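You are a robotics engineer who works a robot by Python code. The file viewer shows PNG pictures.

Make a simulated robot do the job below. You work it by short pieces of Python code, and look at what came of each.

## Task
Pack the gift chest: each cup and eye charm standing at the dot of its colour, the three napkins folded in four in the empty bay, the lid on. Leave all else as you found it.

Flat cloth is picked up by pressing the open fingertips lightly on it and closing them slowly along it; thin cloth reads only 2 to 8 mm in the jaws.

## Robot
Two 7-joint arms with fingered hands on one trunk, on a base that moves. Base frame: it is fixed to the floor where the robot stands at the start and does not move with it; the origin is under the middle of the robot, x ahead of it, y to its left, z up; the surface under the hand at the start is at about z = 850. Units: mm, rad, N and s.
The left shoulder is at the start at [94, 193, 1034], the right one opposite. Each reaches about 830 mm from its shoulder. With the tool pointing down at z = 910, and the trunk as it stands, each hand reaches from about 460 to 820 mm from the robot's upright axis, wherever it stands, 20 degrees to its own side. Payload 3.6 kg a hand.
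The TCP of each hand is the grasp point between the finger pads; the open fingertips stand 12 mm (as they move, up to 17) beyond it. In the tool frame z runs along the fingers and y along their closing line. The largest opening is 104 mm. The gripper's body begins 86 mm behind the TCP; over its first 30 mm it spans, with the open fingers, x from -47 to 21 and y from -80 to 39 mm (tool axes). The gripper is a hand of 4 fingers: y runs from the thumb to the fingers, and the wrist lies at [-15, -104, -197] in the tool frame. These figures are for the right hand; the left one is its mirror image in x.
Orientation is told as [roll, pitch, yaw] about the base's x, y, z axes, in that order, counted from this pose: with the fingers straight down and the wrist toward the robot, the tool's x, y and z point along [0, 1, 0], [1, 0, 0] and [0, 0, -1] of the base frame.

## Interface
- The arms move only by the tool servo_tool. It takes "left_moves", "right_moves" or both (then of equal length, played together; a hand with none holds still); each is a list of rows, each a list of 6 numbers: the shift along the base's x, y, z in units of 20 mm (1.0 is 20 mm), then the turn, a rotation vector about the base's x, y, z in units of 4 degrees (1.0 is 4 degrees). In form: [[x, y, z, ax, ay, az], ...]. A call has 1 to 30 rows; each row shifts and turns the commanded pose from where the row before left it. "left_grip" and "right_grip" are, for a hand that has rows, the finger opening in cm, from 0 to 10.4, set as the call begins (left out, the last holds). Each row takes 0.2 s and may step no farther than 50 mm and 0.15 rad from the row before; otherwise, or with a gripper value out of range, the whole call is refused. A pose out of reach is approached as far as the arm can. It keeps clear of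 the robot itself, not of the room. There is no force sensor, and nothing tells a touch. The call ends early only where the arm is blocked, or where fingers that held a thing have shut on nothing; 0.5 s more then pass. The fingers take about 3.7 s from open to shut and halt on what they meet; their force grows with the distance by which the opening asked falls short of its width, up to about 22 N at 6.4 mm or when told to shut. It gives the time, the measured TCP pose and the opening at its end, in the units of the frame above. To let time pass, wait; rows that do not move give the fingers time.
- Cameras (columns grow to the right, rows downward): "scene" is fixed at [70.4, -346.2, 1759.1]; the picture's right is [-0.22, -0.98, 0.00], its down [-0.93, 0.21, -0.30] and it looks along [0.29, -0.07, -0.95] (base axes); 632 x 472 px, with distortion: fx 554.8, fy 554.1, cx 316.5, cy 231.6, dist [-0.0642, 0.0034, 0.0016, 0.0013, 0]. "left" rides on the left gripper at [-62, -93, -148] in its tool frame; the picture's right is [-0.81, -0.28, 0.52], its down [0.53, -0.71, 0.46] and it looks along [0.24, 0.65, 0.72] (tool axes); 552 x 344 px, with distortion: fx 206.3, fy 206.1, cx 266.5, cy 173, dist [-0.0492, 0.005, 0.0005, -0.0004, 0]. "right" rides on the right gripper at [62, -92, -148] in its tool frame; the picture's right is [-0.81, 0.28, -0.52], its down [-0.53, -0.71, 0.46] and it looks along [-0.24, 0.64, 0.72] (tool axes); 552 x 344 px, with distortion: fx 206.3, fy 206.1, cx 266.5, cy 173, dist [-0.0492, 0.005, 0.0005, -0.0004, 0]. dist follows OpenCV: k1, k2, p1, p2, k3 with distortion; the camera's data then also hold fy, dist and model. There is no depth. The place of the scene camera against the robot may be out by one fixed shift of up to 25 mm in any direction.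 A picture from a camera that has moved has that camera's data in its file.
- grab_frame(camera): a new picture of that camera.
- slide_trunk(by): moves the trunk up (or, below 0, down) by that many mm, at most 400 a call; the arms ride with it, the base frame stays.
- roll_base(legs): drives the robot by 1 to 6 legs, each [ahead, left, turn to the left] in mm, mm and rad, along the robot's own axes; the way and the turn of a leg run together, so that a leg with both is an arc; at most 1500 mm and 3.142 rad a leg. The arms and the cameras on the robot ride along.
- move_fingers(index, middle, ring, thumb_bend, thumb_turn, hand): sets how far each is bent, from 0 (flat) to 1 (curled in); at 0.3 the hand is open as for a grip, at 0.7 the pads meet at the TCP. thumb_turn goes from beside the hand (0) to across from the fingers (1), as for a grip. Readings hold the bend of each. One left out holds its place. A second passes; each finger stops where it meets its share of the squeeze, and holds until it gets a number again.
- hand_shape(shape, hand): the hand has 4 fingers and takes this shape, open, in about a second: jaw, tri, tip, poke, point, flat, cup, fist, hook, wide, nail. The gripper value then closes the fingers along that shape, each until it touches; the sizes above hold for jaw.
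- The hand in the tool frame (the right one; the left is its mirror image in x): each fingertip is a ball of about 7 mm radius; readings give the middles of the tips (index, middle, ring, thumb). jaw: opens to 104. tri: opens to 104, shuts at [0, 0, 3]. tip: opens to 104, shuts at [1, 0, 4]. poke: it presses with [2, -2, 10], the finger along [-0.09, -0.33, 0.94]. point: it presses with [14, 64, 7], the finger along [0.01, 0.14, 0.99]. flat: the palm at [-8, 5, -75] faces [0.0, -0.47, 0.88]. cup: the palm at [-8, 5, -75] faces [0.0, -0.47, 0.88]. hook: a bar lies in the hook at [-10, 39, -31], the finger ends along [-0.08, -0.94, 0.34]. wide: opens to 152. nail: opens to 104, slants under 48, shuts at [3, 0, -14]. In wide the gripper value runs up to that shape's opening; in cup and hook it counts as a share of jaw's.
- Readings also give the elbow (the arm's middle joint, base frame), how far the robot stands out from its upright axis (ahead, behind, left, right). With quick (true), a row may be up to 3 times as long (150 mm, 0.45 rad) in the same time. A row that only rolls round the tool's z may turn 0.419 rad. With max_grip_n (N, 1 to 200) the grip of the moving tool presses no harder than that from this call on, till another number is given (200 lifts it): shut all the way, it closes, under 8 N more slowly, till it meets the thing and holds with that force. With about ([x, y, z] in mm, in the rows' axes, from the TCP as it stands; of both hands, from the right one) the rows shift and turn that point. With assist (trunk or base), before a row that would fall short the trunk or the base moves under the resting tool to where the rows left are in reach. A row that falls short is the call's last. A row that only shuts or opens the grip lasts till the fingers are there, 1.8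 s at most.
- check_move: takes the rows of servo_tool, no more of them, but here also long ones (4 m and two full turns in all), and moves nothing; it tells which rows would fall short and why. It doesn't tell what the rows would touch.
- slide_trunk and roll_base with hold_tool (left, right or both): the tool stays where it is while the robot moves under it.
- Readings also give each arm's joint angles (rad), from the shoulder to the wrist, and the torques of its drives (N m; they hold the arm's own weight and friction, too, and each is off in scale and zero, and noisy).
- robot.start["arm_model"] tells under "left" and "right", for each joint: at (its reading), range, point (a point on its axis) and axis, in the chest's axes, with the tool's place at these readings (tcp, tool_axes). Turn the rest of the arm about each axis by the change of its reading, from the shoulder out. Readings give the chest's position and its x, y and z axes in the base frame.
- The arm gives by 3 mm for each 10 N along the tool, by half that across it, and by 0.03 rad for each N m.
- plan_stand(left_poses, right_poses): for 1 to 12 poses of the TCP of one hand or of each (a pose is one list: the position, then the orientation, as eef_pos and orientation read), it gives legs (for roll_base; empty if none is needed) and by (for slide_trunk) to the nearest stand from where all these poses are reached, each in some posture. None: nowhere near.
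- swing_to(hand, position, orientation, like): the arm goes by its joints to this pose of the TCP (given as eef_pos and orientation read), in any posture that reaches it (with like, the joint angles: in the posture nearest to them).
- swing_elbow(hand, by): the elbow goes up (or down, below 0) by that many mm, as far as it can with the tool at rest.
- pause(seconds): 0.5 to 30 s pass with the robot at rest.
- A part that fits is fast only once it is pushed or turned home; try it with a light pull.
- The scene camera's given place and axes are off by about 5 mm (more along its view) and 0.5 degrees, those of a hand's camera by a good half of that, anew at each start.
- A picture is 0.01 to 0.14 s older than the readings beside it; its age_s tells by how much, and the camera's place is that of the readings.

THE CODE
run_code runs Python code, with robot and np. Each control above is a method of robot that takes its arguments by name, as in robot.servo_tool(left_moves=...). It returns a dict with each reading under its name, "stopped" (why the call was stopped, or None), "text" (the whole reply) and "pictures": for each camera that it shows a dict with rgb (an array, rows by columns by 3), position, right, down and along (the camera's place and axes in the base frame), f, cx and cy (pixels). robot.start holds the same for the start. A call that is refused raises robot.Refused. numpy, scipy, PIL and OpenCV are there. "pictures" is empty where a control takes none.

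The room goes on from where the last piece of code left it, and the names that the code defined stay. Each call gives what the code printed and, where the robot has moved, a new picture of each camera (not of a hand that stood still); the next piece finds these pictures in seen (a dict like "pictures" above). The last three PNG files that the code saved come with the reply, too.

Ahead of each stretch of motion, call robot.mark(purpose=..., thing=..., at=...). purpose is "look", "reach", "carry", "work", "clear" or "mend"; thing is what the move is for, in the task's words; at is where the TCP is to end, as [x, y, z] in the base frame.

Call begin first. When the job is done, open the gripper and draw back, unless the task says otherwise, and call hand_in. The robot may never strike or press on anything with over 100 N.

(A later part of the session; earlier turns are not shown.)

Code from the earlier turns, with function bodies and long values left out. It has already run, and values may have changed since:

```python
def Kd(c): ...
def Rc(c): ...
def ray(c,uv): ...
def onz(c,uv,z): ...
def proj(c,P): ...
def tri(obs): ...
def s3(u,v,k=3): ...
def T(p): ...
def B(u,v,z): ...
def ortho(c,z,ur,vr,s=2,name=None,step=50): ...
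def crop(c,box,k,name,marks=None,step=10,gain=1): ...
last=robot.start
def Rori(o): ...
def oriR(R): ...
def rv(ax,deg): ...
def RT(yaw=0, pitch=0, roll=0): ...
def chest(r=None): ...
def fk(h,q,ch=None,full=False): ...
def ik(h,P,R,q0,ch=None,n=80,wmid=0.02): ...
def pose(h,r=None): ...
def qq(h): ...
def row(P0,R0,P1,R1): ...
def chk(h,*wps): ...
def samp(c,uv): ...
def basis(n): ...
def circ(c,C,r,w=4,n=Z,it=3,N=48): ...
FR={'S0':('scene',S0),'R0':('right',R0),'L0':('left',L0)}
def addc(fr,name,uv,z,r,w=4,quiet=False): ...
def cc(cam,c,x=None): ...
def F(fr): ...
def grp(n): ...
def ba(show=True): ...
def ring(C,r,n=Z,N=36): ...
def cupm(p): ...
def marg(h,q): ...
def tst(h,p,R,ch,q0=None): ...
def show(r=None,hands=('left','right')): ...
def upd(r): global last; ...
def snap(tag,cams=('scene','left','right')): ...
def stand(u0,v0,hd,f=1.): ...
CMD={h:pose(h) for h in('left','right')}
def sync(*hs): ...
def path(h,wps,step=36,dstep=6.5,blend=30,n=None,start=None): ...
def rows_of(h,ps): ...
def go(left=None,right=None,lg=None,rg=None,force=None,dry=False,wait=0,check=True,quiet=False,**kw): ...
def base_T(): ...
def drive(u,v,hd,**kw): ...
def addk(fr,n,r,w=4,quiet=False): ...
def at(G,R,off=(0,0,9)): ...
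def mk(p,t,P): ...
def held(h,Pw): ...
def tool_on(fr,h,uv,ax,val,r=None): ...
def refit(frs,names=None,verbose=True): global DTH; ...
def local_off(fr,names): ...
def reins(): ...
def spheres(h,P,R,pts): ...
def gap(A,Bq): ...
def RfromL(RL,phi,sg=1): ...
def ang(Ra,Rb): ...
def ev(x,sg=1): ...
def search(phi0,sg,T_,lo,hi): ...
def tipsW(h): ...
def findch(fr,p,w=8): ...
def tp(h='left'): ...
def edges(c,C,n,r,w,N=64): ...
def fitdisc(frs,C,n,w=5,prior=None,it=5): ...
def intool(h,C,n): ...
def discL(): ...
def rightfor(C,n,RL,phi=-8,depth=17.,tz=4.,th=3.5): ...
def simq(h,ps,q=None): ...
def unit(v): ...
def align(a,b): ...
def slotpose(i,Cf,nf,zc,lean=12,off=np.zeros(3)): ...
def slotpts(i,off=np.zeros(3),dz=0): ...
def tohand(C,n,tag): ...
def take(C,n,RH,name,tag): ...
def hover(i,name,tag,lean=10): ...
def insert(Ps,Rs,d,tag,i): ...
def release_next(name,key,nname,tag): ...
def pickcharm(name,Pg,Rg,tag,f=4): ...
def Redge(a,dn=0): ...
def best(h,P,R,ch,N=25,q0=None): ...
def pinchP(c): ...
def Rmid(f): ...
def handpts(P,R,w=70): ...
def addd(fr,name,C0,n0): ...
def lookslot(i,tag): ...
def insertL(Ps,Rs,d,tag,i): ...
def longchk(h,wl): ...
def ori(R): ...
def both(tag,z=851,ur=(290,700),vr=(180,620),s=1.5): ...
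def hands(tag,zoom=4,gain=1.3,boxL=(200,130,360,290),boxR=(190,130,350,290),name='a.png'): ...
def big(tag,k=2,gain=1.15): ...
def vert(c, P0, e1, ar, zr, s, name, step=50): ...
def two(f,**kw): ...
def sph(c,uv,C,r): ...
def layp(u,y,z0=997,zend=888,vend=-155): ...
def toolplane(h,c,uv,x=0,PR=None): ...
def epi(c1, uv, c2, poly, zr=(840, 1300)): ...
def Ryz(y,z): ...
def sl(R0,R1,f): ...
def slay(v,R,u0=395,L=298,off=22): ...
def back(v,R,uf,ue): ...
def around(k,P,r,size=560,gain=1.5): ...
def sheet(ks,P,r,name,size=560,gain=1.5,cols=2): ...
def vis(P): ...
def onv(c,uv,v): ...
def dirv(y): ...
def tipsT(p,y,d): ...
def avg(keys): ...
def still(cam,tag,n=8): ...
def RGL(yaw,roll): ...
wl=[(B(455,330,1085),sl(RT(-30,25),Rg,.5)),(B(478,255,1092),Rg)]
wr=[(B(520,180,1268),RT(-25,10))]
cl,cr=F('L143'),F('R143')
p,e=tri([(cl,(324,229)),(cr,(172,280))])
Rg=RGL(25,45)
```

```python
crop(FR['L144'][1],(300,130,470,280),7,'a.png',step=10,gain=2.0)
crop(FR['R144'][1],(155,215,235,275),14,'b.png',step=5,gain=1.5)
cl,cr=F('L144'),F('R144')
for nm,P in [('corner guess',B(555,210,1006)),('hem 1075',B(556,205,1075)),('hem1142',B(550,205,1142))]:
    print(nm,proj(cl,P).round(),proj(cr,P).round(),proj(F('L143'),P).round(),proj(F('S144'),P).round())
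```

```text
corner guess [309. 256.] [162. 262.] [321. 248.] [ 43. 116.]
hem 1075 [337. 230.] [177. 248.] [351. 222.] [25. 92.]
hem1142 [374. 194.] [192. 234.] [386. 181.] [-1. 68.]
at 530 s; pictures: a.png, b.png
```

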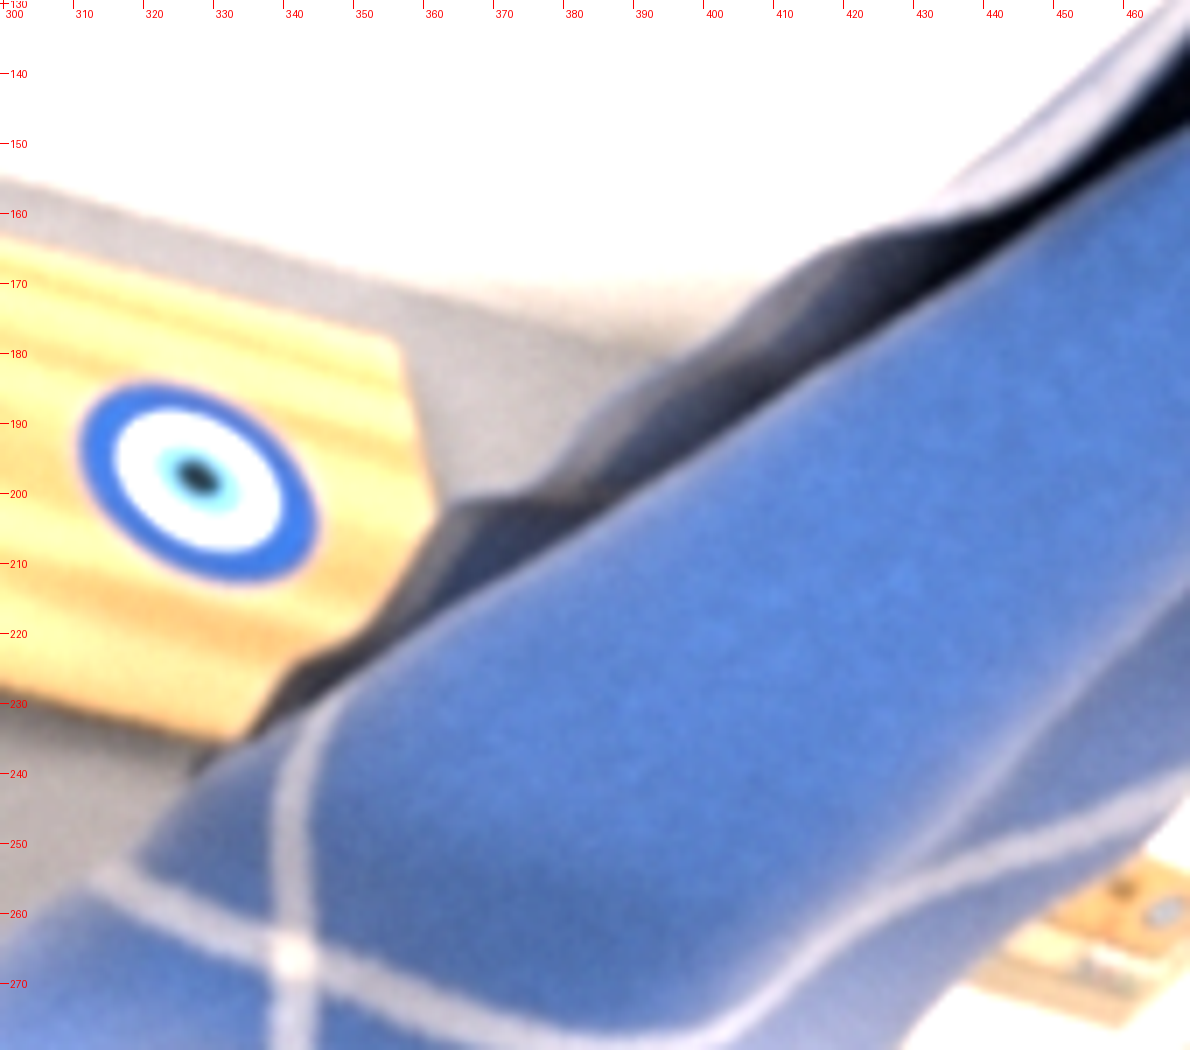

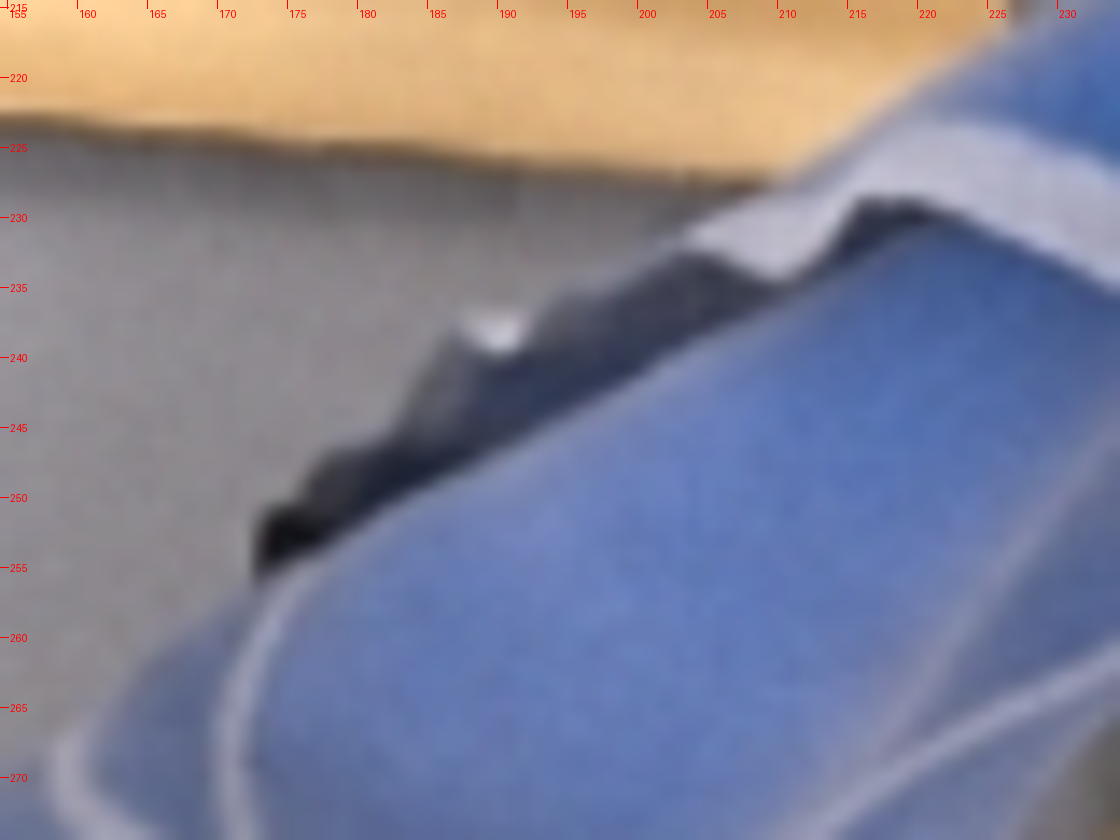

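```python
print(T(cl['position']),T(cr['position']))
for a,b in [((420,164),(203,232)),((364,201),(187,237)),((342,224),(177.5,247)),((342,224),(174,251)),((327,239),(173,252)),((327,239),(173,256)),((378,198),(191,239)),((351,220),(182,246))]:
    p,e=tri([(cl,a),(cr,b)]);print(a,b,T(p),e)
# earlier hem shape (frame 141c), turned about a vertical axis, against the present views
H0=np.array([[505.3,212.6,1142.1],[521.4,208.6,1125.5],[506.3,216.9,1104.9],[510.3,218.7,1073.1],[520.8,219,1046],[509.2,220.7,1033.6],[509.2,219.4,1016.1],[505,218,1006],[536,226,1008],[550,222,1024]])
for ang in (-73,-85,-100):
    a=np.radians(ang);M=np.array([[np.cos(a),-np.sin(a)],[np.sin(a),np.cos(a)]]);ax=np.array([525,180.])
    H=np.c_[(H0[:,:2]-ax)@M.T+ax,H0[:,2]]
    print(ang,[(h.round().tolist(),proj(cl,B(*h)).round().tolist(),proj(cr,B(*h)).round().tolist()) for h in H[[0,2,3,5,7]]])
```

```text
[ 428.   300.1 1249.6] [ 440.9  288.5 1396.2]
(420, 164) (203, 232) [ 532.3  209.  1190.5] [0.4, 0.2]
(364, 201) (187, 237) [ 550.   208.1 1131.8] [0.1, 0.1]
(342, 224) (177.5, 247) [ 550.   209.4 1094.1] [0.0, 0.0]
(342, 224) (174, 251) [ 539.8  217.  1107.1] [0.0, 0.0]
(327, 239) (173, 252) [ 558.1  204.7 1049.8] [0.4, 0.3]
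(327, 239) (173, 256) [ 549.   208.8 1062. ] [2.4, 1.6]
(378, 198) (191, 239) [ 541.   207.6 1147.6] [0.6, 0.3]
(351, 220) (182, 246) [ 547.3  206.9 1106.5] [0.1, 0.1]
-73 [([550.0, 208.0, 1142.0], [370.0, 193.0], [189.0, 234.0]), ([555.0, 209.0, 1105.0], [347.0, 214.0], [181.0, 241.0]), ([558.0, 205.0, 1073.0], [336.0, 229.0], [177.0, 247.0]), ([559.0, 207.0, 1034.0], [320.0, 244.0], [169.0, 254.0]), ([555.0, 210.0, 1006.0], [309.0, 256.0], [162.0, 262.0])]
-85 [([556.0, 202.0, 1142.0], [375.0, 190.0], [194.0, 230.0]), ([560.0, 202.0, 1105.0], [353.0, 211.0], [186.0, 238.0]), ([562.0, 198.0, 1073.0], [342.0, 227.0], [182.0, 244.0]), ([564.0, 199.0, 1034.0], [326.0, 242.0], [174.0, 251.0]), ([561.0, 203.0, 1006.0], [314.0, 253.0], [167.0, 258.0])]
-100 [([561.0, 194.0, 1142.0], [383.0, 188.0], [201.0, 227.0]), ([565.0, 192.0, 1105.0], [362.0, 210.0], [193.0, 235.0]), ([566.0, 188.0, 1073.0], [350.0, 227.0], [188.0, 242.0]), ([568.0, 188.0, 1034.0], [334.0, 241.0], [180.0, 249.0]), ([566.0, 193.0, 1006.0], [322.0, 252.0], [173.0, 256.0])]
at 530 s; pictures: none, as the robot has not moved
```

```python
Rg=RGL(15,45)
mk('mend','blue napkin',B(552,238,1062))
go(left=[(B(552,238,1062),Rg,20)],lg=28)
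print(still('left','145',4),still('right','145',4));snap('145',('scene',))
crop(FR['L145'][1],(220,130,420,344),5,'a.png',step=10,gain=1.7)
crop(FR['R145'][1],(110,195,250,320),8,'b.png',step=10,gain=1.3)
cl,cr=F('L145'),F('R145')
for nm,P in [('corner guess',B(551,211,1006)),('hem 1062',B(552,208,1062)),('hem1094',B(550,209,1094)),('hem1132',B(550,208,1132))]:
    print(nm,proj(cl,P).round(),proj(cr,P).round())
```

```text
left T [ 553.2  237.7 1061.4] err [ 1.2 -0.3 -0.6] [0.1 0.3 0.1] w 25.3 t 531.4
5.114460682784544 10.562248712858896
corner guess [283. 242.] [161. 265.]
hem 1062 [302. 214.] [172. 253.]
hem1094 [314. 193.] [178. 247.]
hem1132 [335. 158.] [187. 237.]
at 532 s; pictures: scene, left, a.png, b.png
```

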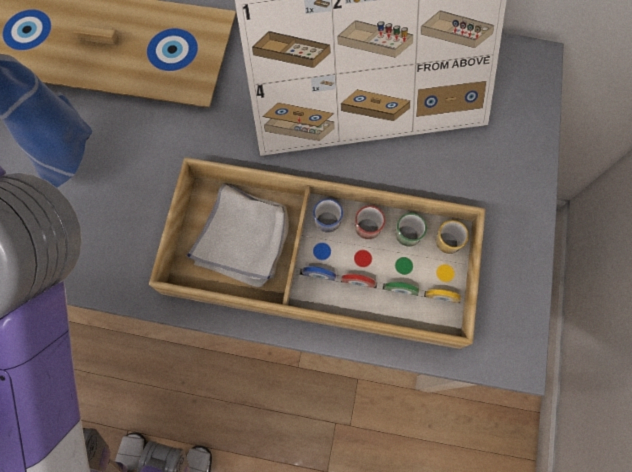

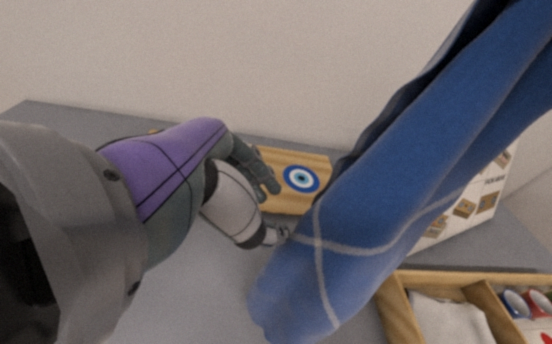

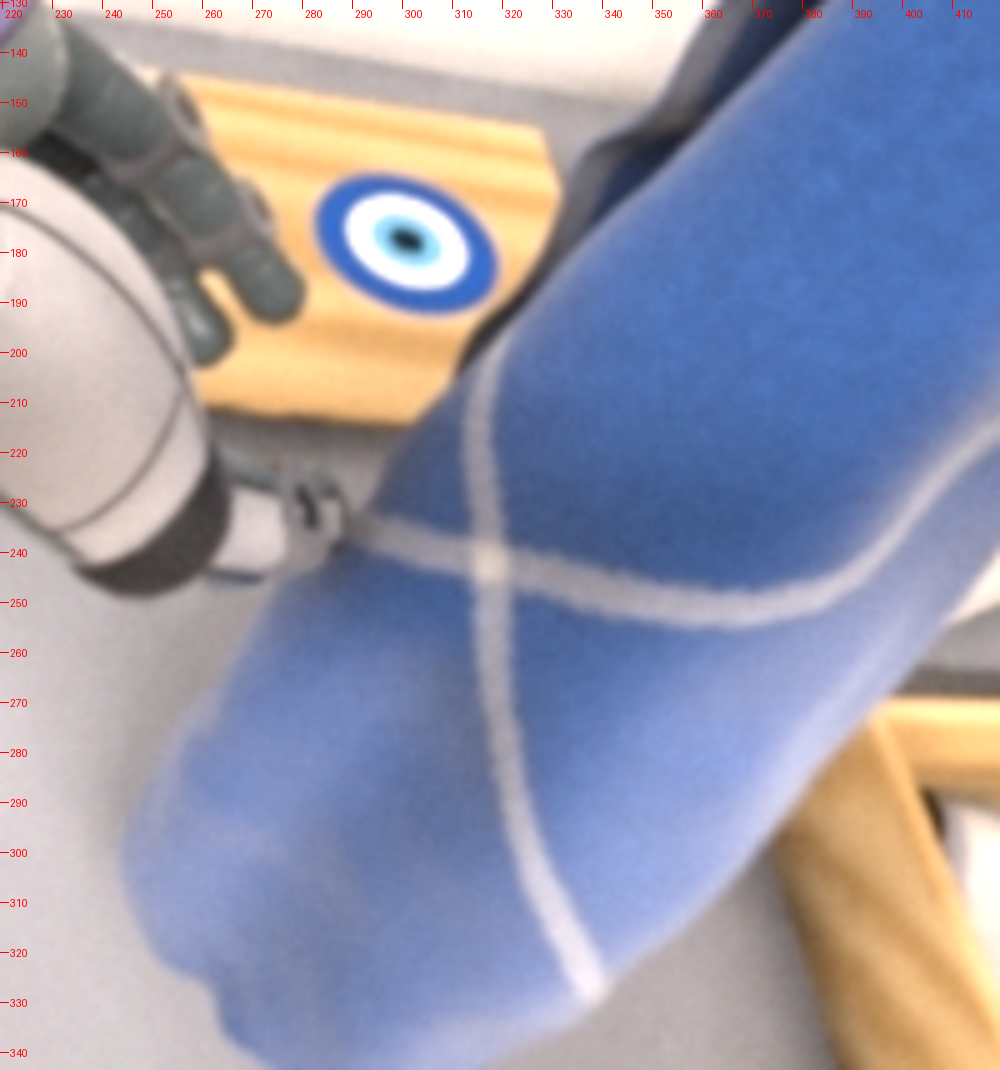

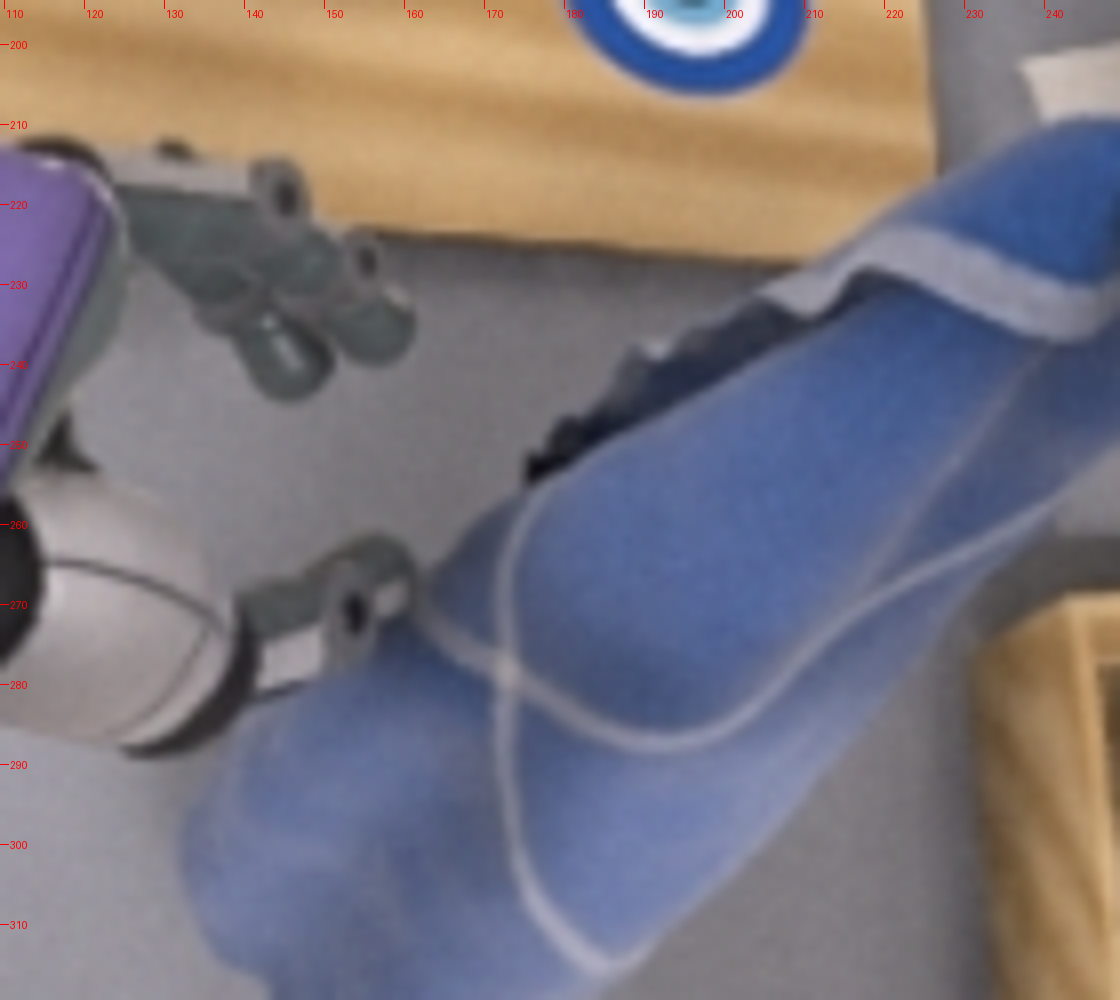

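```python
Rg=RGL(5,45)
def tcp_for_thumb(th,R,op): return th+R[:,1]*(op/2+7.5)-R[:,2]*3
print(T(pose('left')[0]+pose('left')[1]@np.array(last['left_fingertips'][3])))
P=tcp_for_thumb(B(544,217,1066),Rg,26)
mk('mend','blue napkin',P)
go(left=[(tcp_for_thumb(B(543,231,1066),Rg,26),Rg,10),(P,Rg,8)],blend=4,wait=1)
print(still('left','146',4),still('right','146',4));snap('146',('scene',))
crop(FR['L146'][1],(220,130,420,344),5,'a.png',step=10,gain=1.7)
crop(FR['R146'][1],(110,195,250,320),8,'b.png',step=10,gain=1.3)
```

```text
[ 532.6  229.7 1059. ]
left T [ 565.8  220.9 1068.2] err [ 1.6 -0.   0.1] [0.3 0.2 0.1] w 25.5 t 533.1
7.325134725835733 4.218340917250793
at 534 s; pictures: scene, left, a.png, b.png
```

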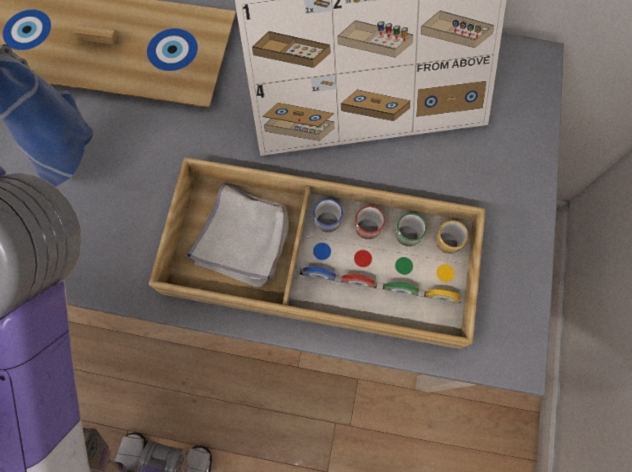

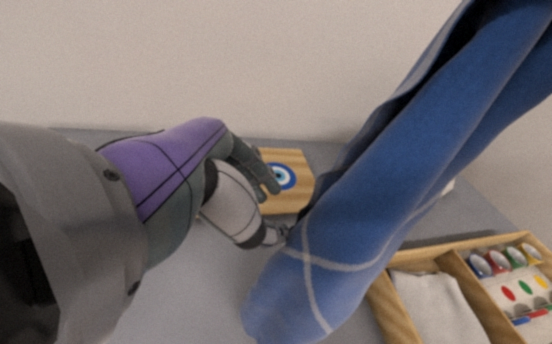

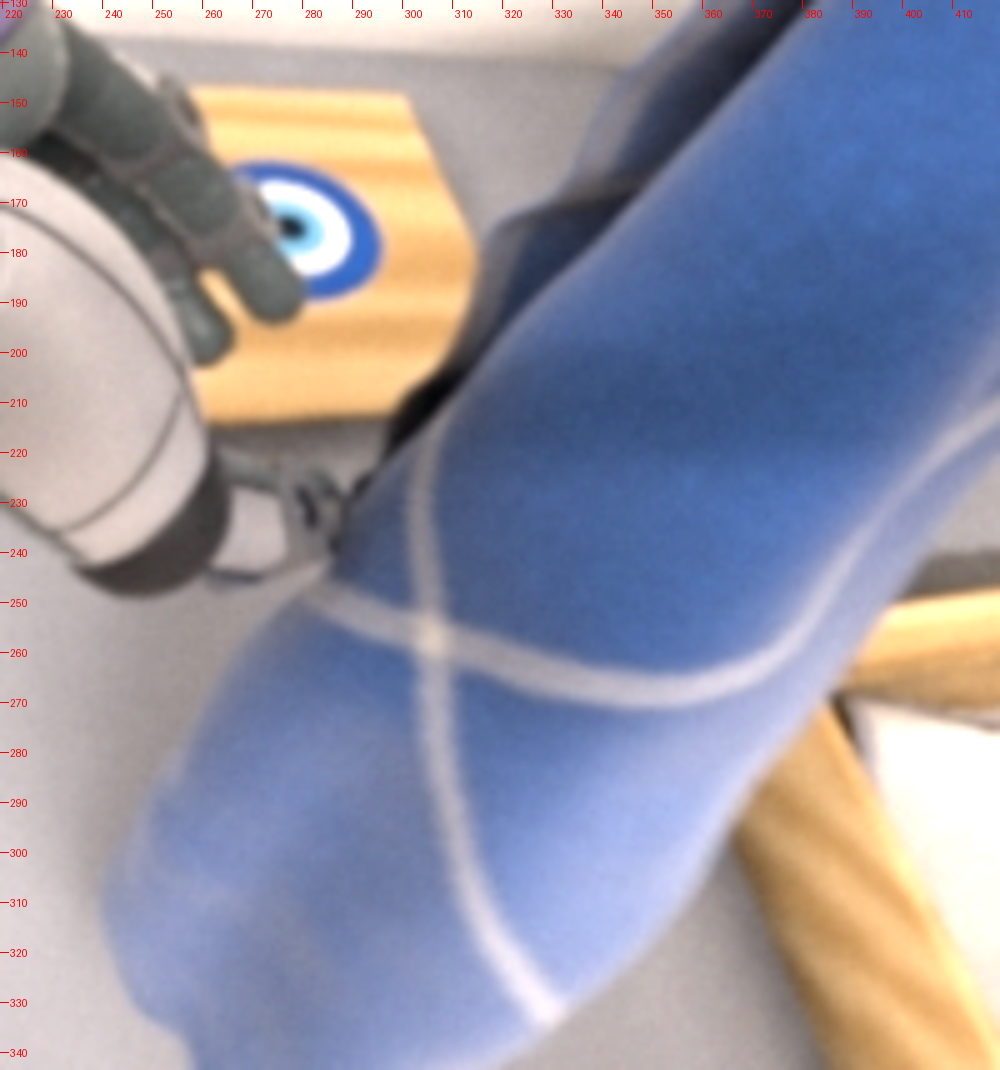

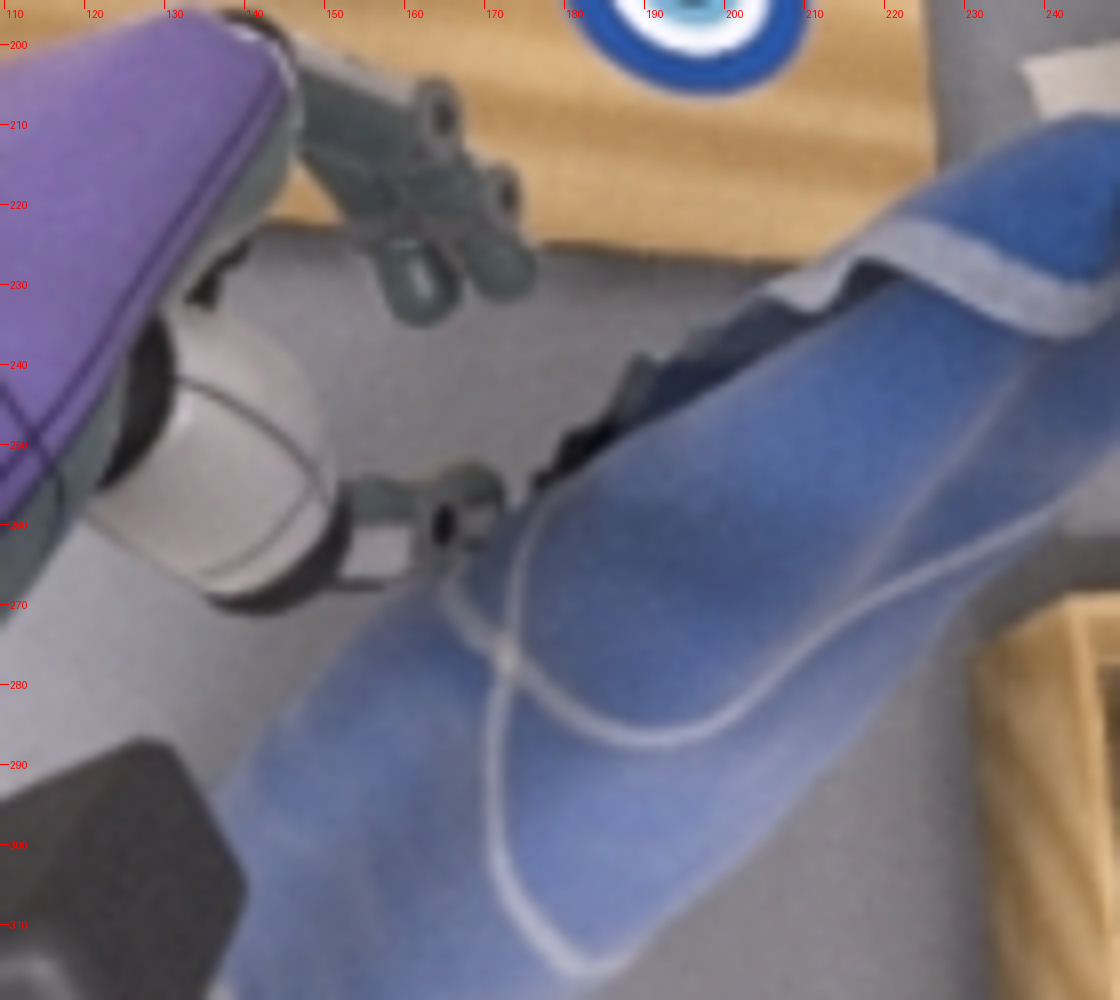

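```python
cl,cr=F('L146'),F('R146')
print(T(cl['position']),T(cr['position']))
for a,b in [((318,174),(189,239)),((299,208),(180,248.5)),((290,226),(176,254)),((306,257),(173,277)),((333,166),(192,240))]:
    p,e=tri([(cl,a),(cr,b)]);print(a,b,T(p),e)
P,R=pose('left');print([T(P+R@np.array(t)).round() for t in last['left_fingertips']])
for uv in [(318,174),(299,208),(290,226),(314,186),(309,200)]:
    o=np.array(cl['position']);d=ray(cl,uv)
    print(uv,[T(o+d*t).round().tolist() for t in (170,190,210,230)])
```

```text
[ 465.7  275.4 1218.3] [ 440.9  288.4 1396.2]
(318, 174) (189, 239) [ 547.3  206.3 1133.3] [1.0, 0.5]
(299, 208) (180, 248.5) [ 548.4  206.1 1094.1] [0.6, 0.3]
(290, 226) (176, 254) [ 551.4  202.7 1061.2] [0.5, 0.3]
(306, 257) (173, 277) [ 511.   212.4 1092.2] [0.3, 0.1]
(333, 166) (192, 240) [ 539.7  206.8 1148.4] [0.1, 0.1]
[array([ 587.,  214., 1072.]), array([ 586.,  226., 1060.]), array([ 553.,  277., 1090.]), array([ 544.,  217., 1066.])]
(318, 174) [[568.0, 190.0, 1113.0], [580.0, 180.0, 1100.0], [592.0, 170.0, 1088.0], [604.0, 160.0, 1075.0]]
(299, 208) [[551.0, 204.0, 1090.0], [562.0, 196.0, 1075.0], [572.0, 187.0, 1060.0], [582.0, 179.0, 1045.0]]
(290, 226) [[541.0, 212.0, 1080.0], [550.0, 204.0, 1064.0], [559.0, 197.0, 1047.0], [568.0, 189.0, 1031.0]]
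(314, 186) [[562.0, 193.0, 1105.0], [573.0, 183.0, 1092.0], [584.0, 173.0, 1078.0], [596.0, 164.0, 1065.0]]
(309, 200) [[554.0, 197.0, 1096.0], [565.0, 187.0, 1082.0], [575.0, 178.0, 1068.0], [586.0, 169.0, 1053.0]]
at 534 s; pictures: none, as the robot has not moved
```

```python
Rg=RGL(8,45)
w=[(tcp_for_thumb(B(538,206,1064),Rg,26),Rg,7),(tcp_for_thumb(B(543,192,1060),Rg,26),Rg,7),(tcp_for_thumb(B(550,185,1056),Rg,26),Rg,7)]
mk('mend','blue napkin',w[-1][0])
go(left=w,blend=8,wait=1)
print(still('left','147',4),still('right','147',4));snap('147',('scene',))
crop(FR['L147'][1],(220,130,420,344),5,'a.png',step=10,gain=1.7)
crop(FR['R147'][1],(110,185,260,320),7,'b.png',step=10,gain=1.3)
```

```text
left T [ 571.2  190.  1058.3] err [1.2 0.  0.2] [ 0.3  0.2 -0.3] w 25.5 t 536.0
3.681748594775404 4.508013931377192
at 537 s; pictures: scene, left, a.png, b.png
```

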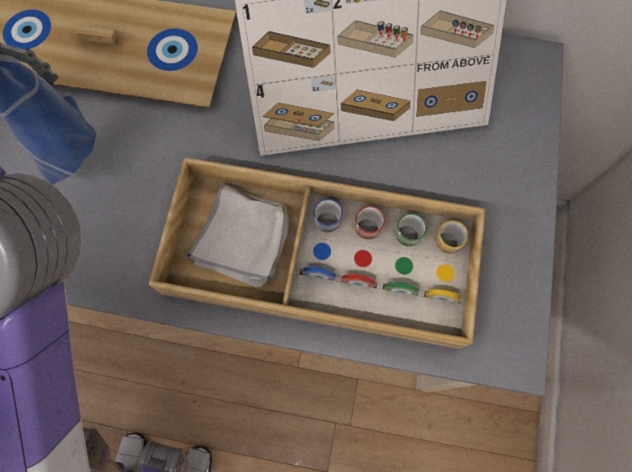

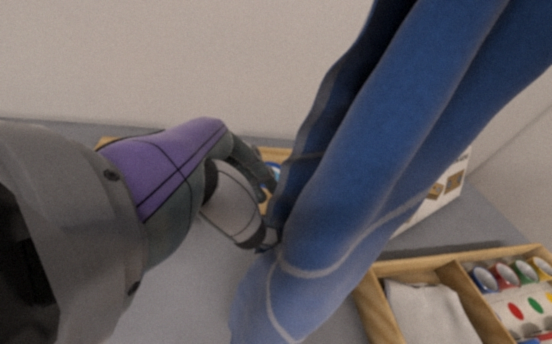

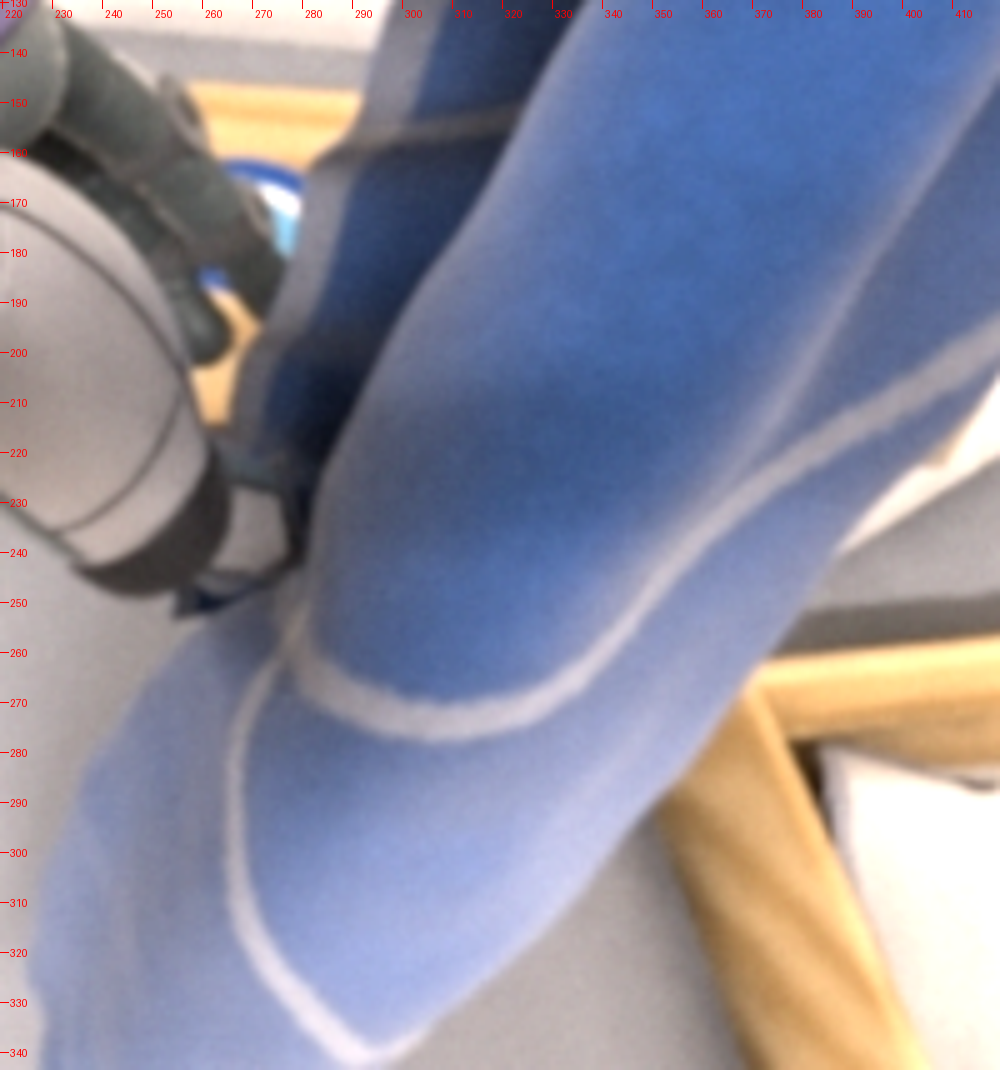

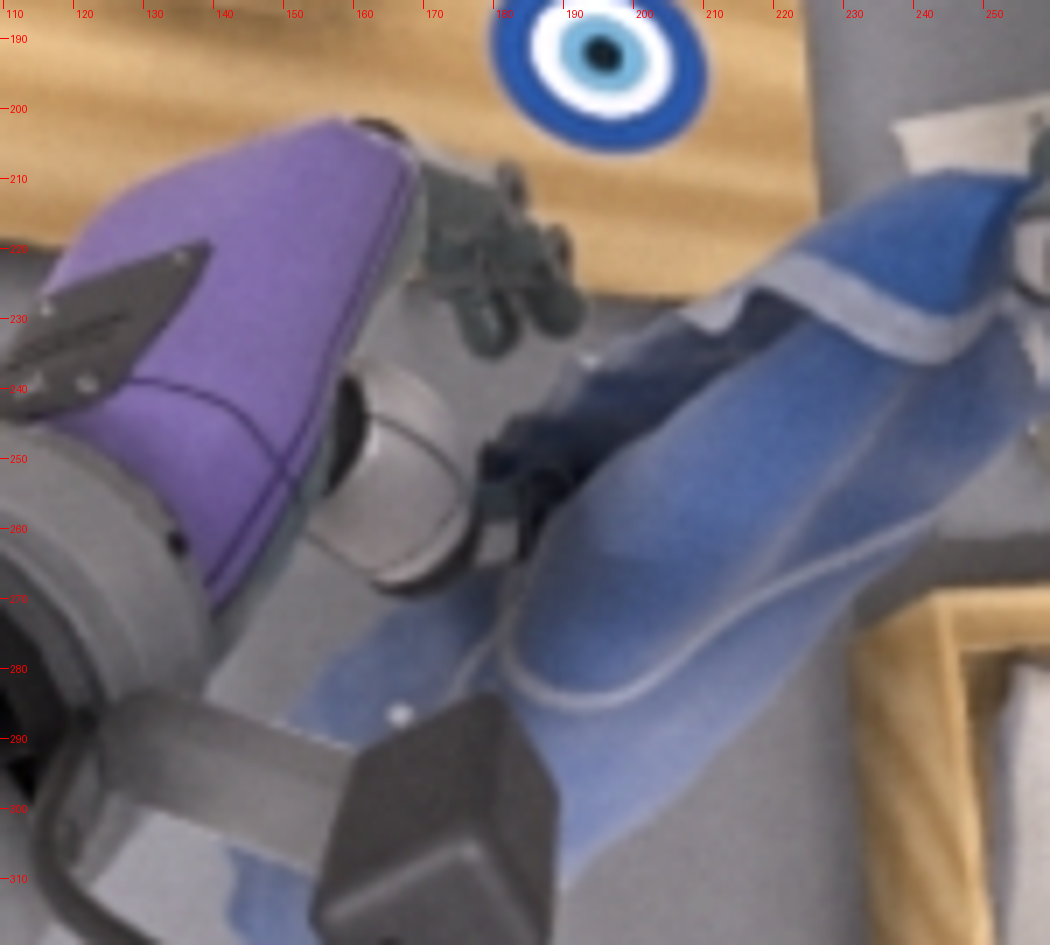

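```python
cl,cr=F('L147'),F('R147')
print([T(onz(cl,(254,252),z)).round() for z in (1000,1008,1016)])
for a,b in [((282,161),(193,236)),((267,203),(182,245))]:
    p,e=tri([(cl,a),(cr,b)]);print(a,b,T(p),e)
w=[(tcp_for_thumb(B(555,185,1026),Rg,26),Rg,10)]
mk('mend','blue napkin',w[-1][0])
go(left=w,wait=1)
print(still('left','148',4),still('right','148',4));snap('148',('scene',))
crop(FR['L148'][1],(220,130,350,290),7,'a.png',step=10,gain=2.2)
crop(FR['R148'][1],(130,195,240,300),9,'b.png',step=10,gain=1.6)
```

```text
[array([ 557.,  196., 1000.]), array([ 554.,  198., 1008.]), array([ 550.,  200., 1016.])]
(282, 161) (193, 236) [ 550.9  202.3 1134.7] [2.1, 0.9]
(267, 203) (182, 245) [ 555.   201.9 1089.4] [0.0, 0.0]
left T [ 575.9  190.  1027.4] err [ 0.9  0.1 -0.7] [ 0.3  0.3 -0.3] w 25.5 t 538.0
4.527104462337498 5.931740634886038
at 538 s; pictures: scene, left, a.png, b.png
```

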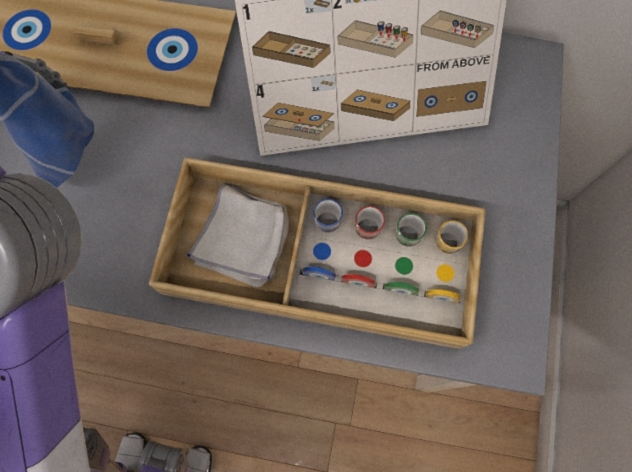

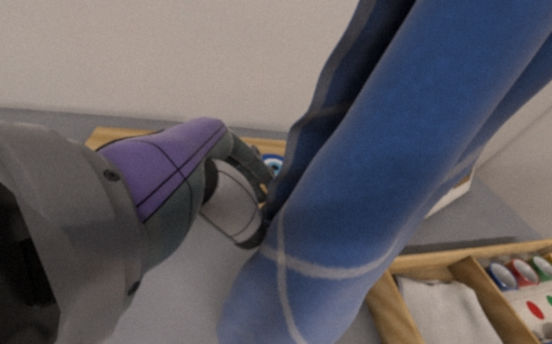

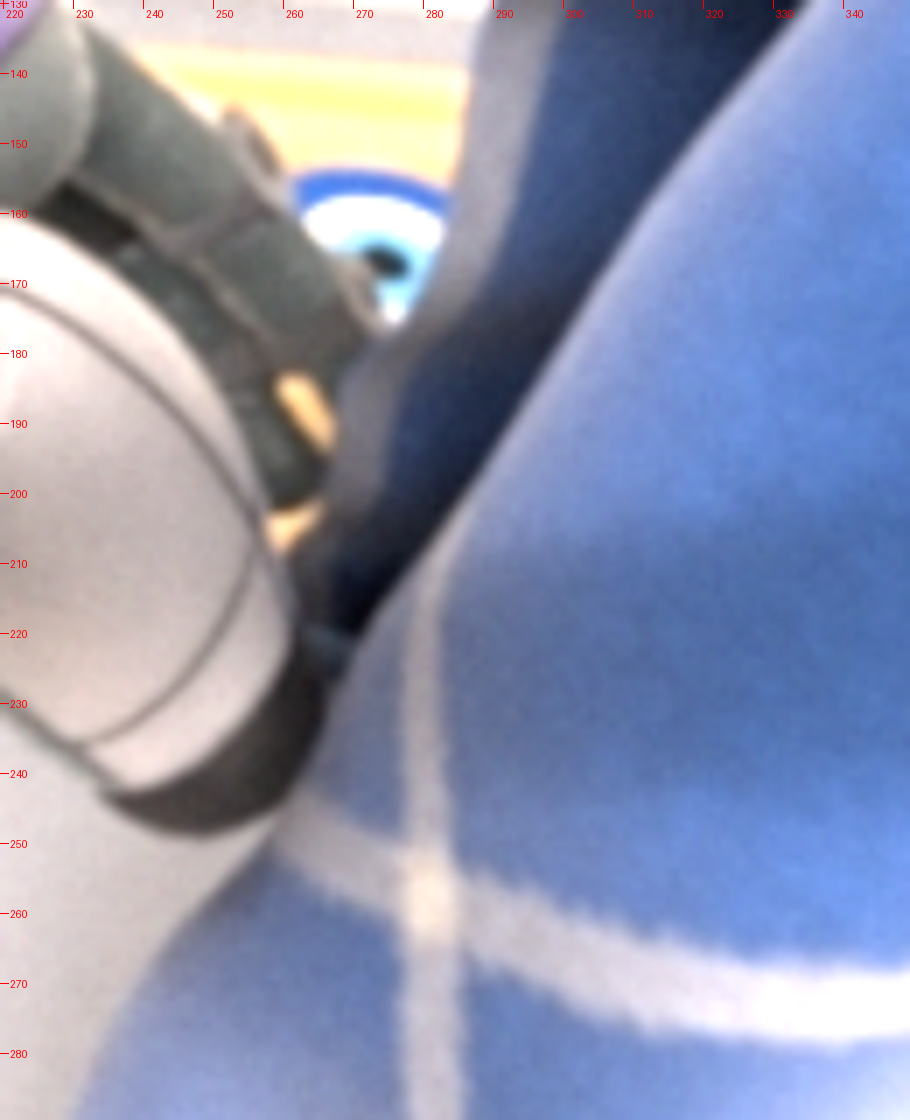

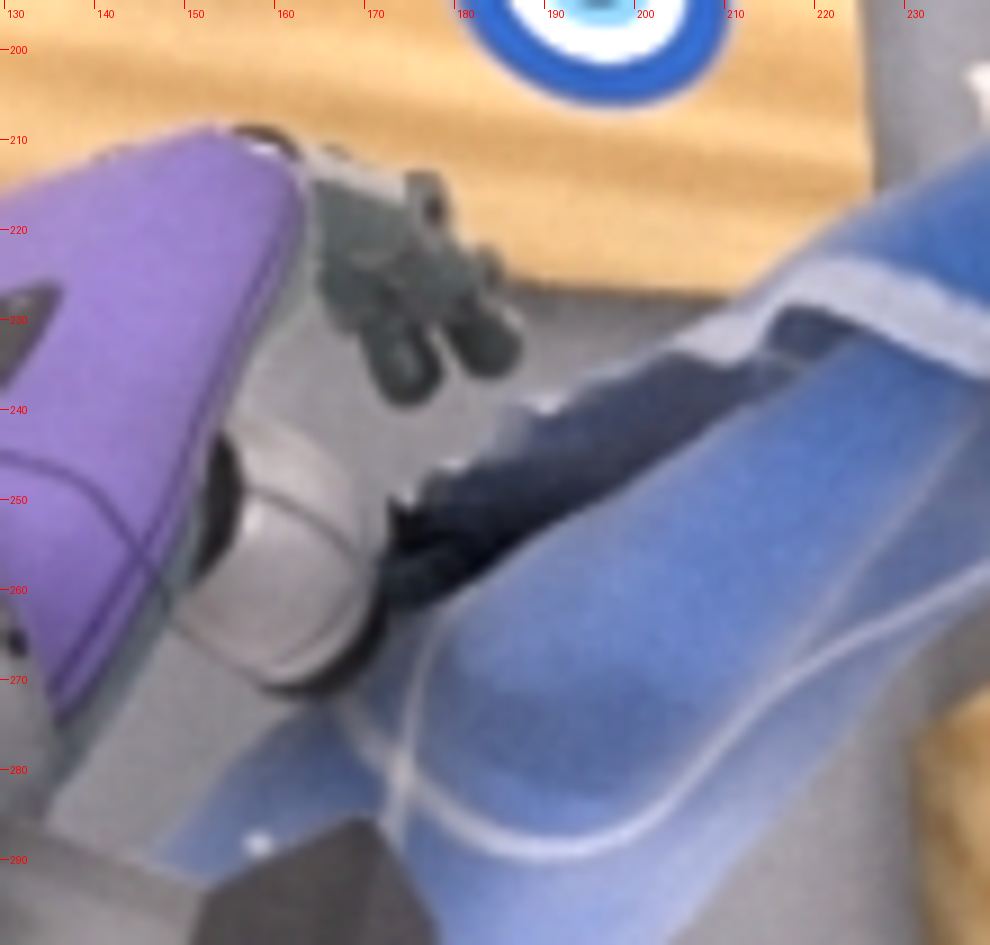

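```python
P0=CMD['left'][0]
mk('mend','blue napkin',P0)
go(left=[(P0+B(-9,-2,0),Rg,3)],lg=0,force=18,wait=3)
print(last['left_fingertips'])
go(left=[(B(562,250,1050),RGL(5,45),16)])
print(last['left_fingertips'],last['right_fingertips'])
print(still('left','149',4),still('right','149',4))
crop(FR['L149'][1],(220,130,380,290),6,'a.png',step=10,gain=1.7)
crop(FR['R149'][1],(90,195,290,330),6,'b.png',step=10,gain=1.3)
```

```text
left T [ 567.9  187.7 1028.4] err [ 1.9 -0.3  0.3] [ 0.3  0.2 -0.3] w 0.0 t 540.4
[[-6.9, 1.5, 3.7], [9.8, 4.7, 5.5], [24.8, -6.3, -61.3], [2.0, -4.8, 3.7]]
left T [ 563.8  250.1 1049.9] err [ 1.8  0.1 -0.1] [0.1 0.2 0. ] w 0.0 t 542.2
[[-6.9, 1.5, 3.7], [9.8, 4.7, 5.5], [24.6, -5.8, -65.3], [2.0, -4.8, 3.7]] [[4.5, 2.7, 4.1], [-9.6, -4.3, -0.2], [-25.6, -3.9, -65.9], [2.2, -7.9, 2.6]]
4.350436287422117 6.432387279267855
at 543 s; pictures: scene, left, a.png, b.png
```

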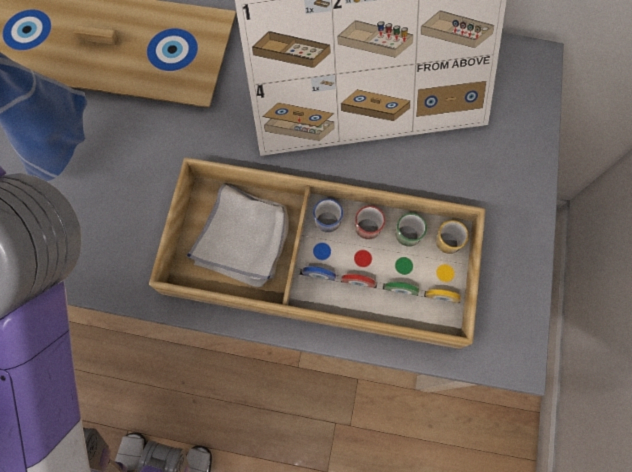

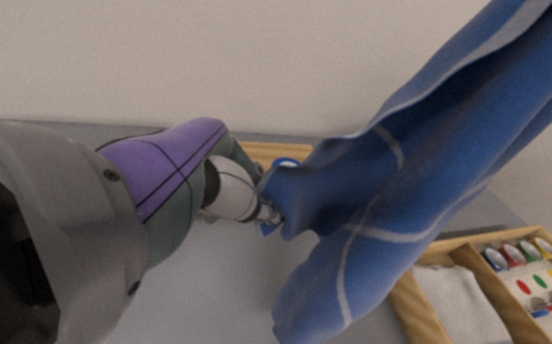

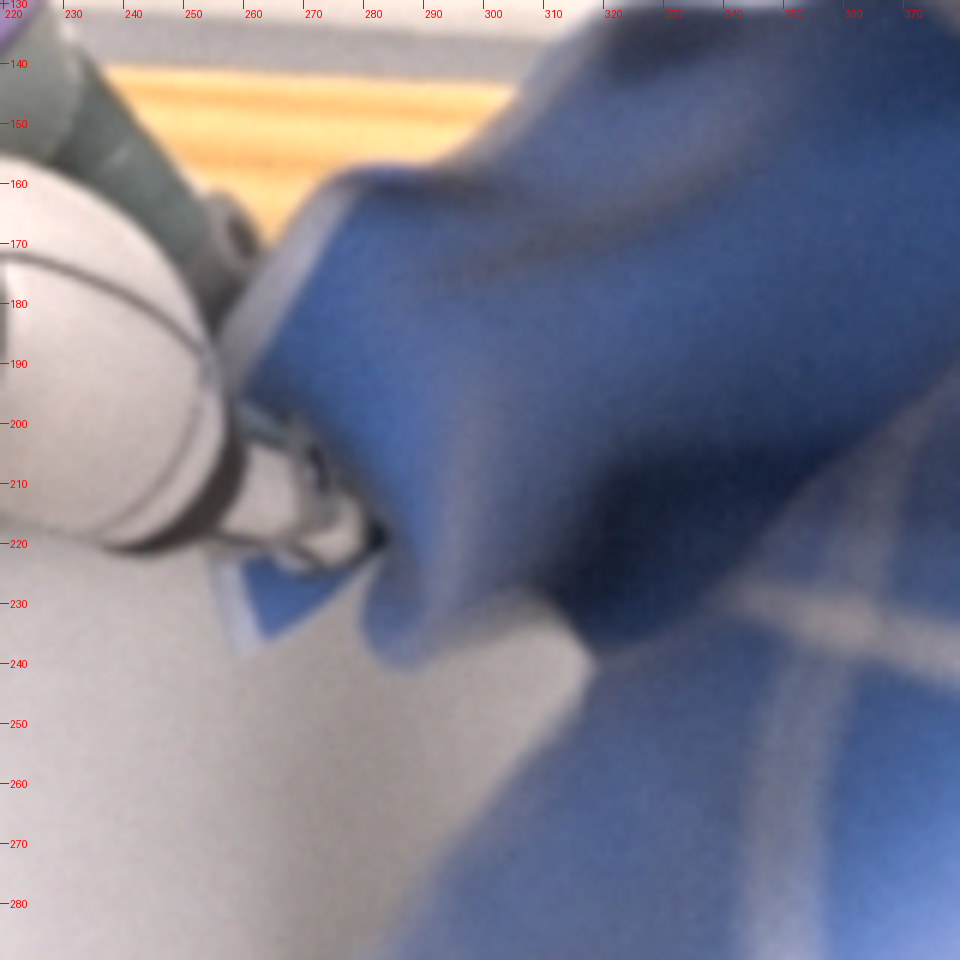

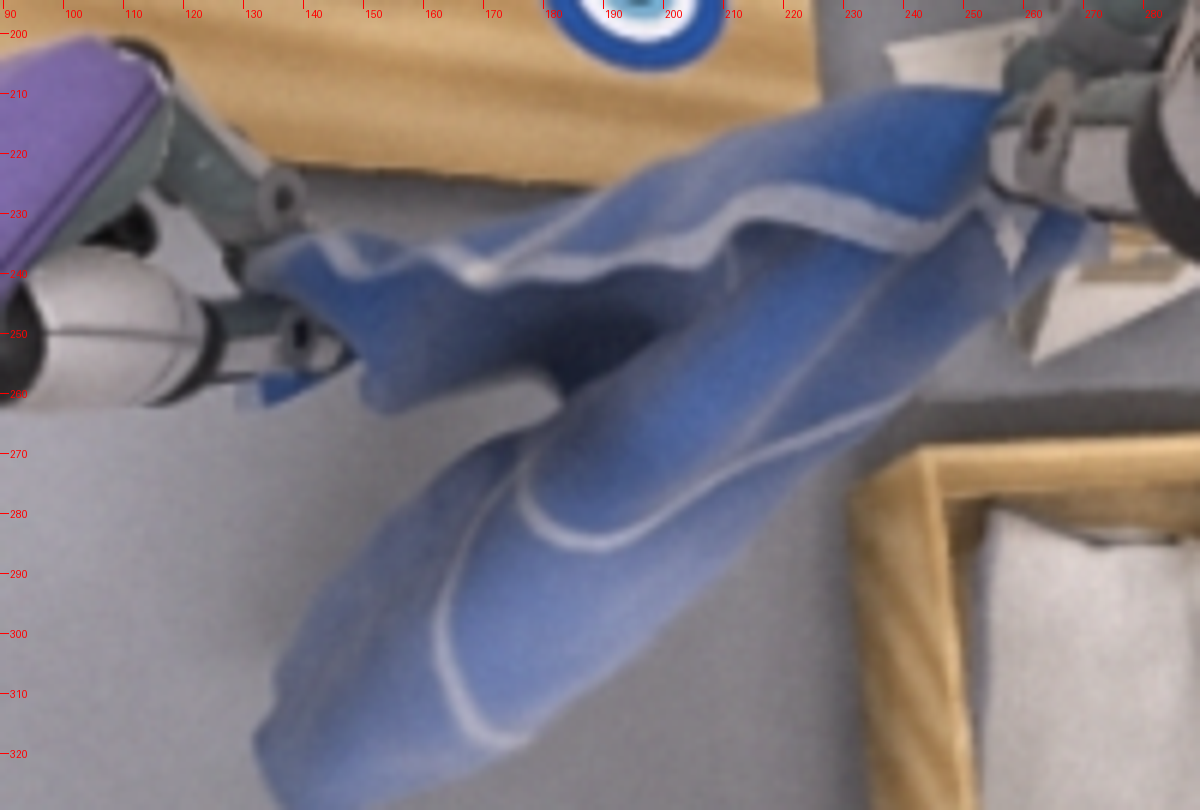

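```python
mk('mend','blue napkin',B(395,382,1165))
wl=[(B(505,335,1105),RGL(0,25)),(B(395,382,1165),RT(-5))]
wr=[(B(470,150,1225),RT(-8,6)),(B(395,142,1165),RT(10))]
go(left=wl,right=wr,step=24,blend=30,wait=3)
print(last['left_fingertips'],last['right_fingertips'])
print(still('left','150',3),still('right','150',3));big('150')
```

```text
left T [ 396.7  381.6 1165.2] err [ 1.7 -0.4  0.2] [ 0.1 -0.1  0.1] w 0.0 t 546.3
right T [ 396.2  141.4 1164.7] err [ 1.2 -0.6 -0.3] [-0.   0.3 -0.1] w 0.0 t 546.3
[[-6.9, 1.5, 3.7], [9.0, 2.8, 4.5], [25.3, -3.5, -65.6], [2.0, -4.8, 3.7]] [[4.4, 3.6, 3.7], [-8.5, -4.7, 1.6], [-25.6, -3.9, -65.9], [2.3, -6.4, 3.5]]
3.078275380443981 5.360974603818694
at 547 s; pictures: scene, right, left, a.png, b.png
```

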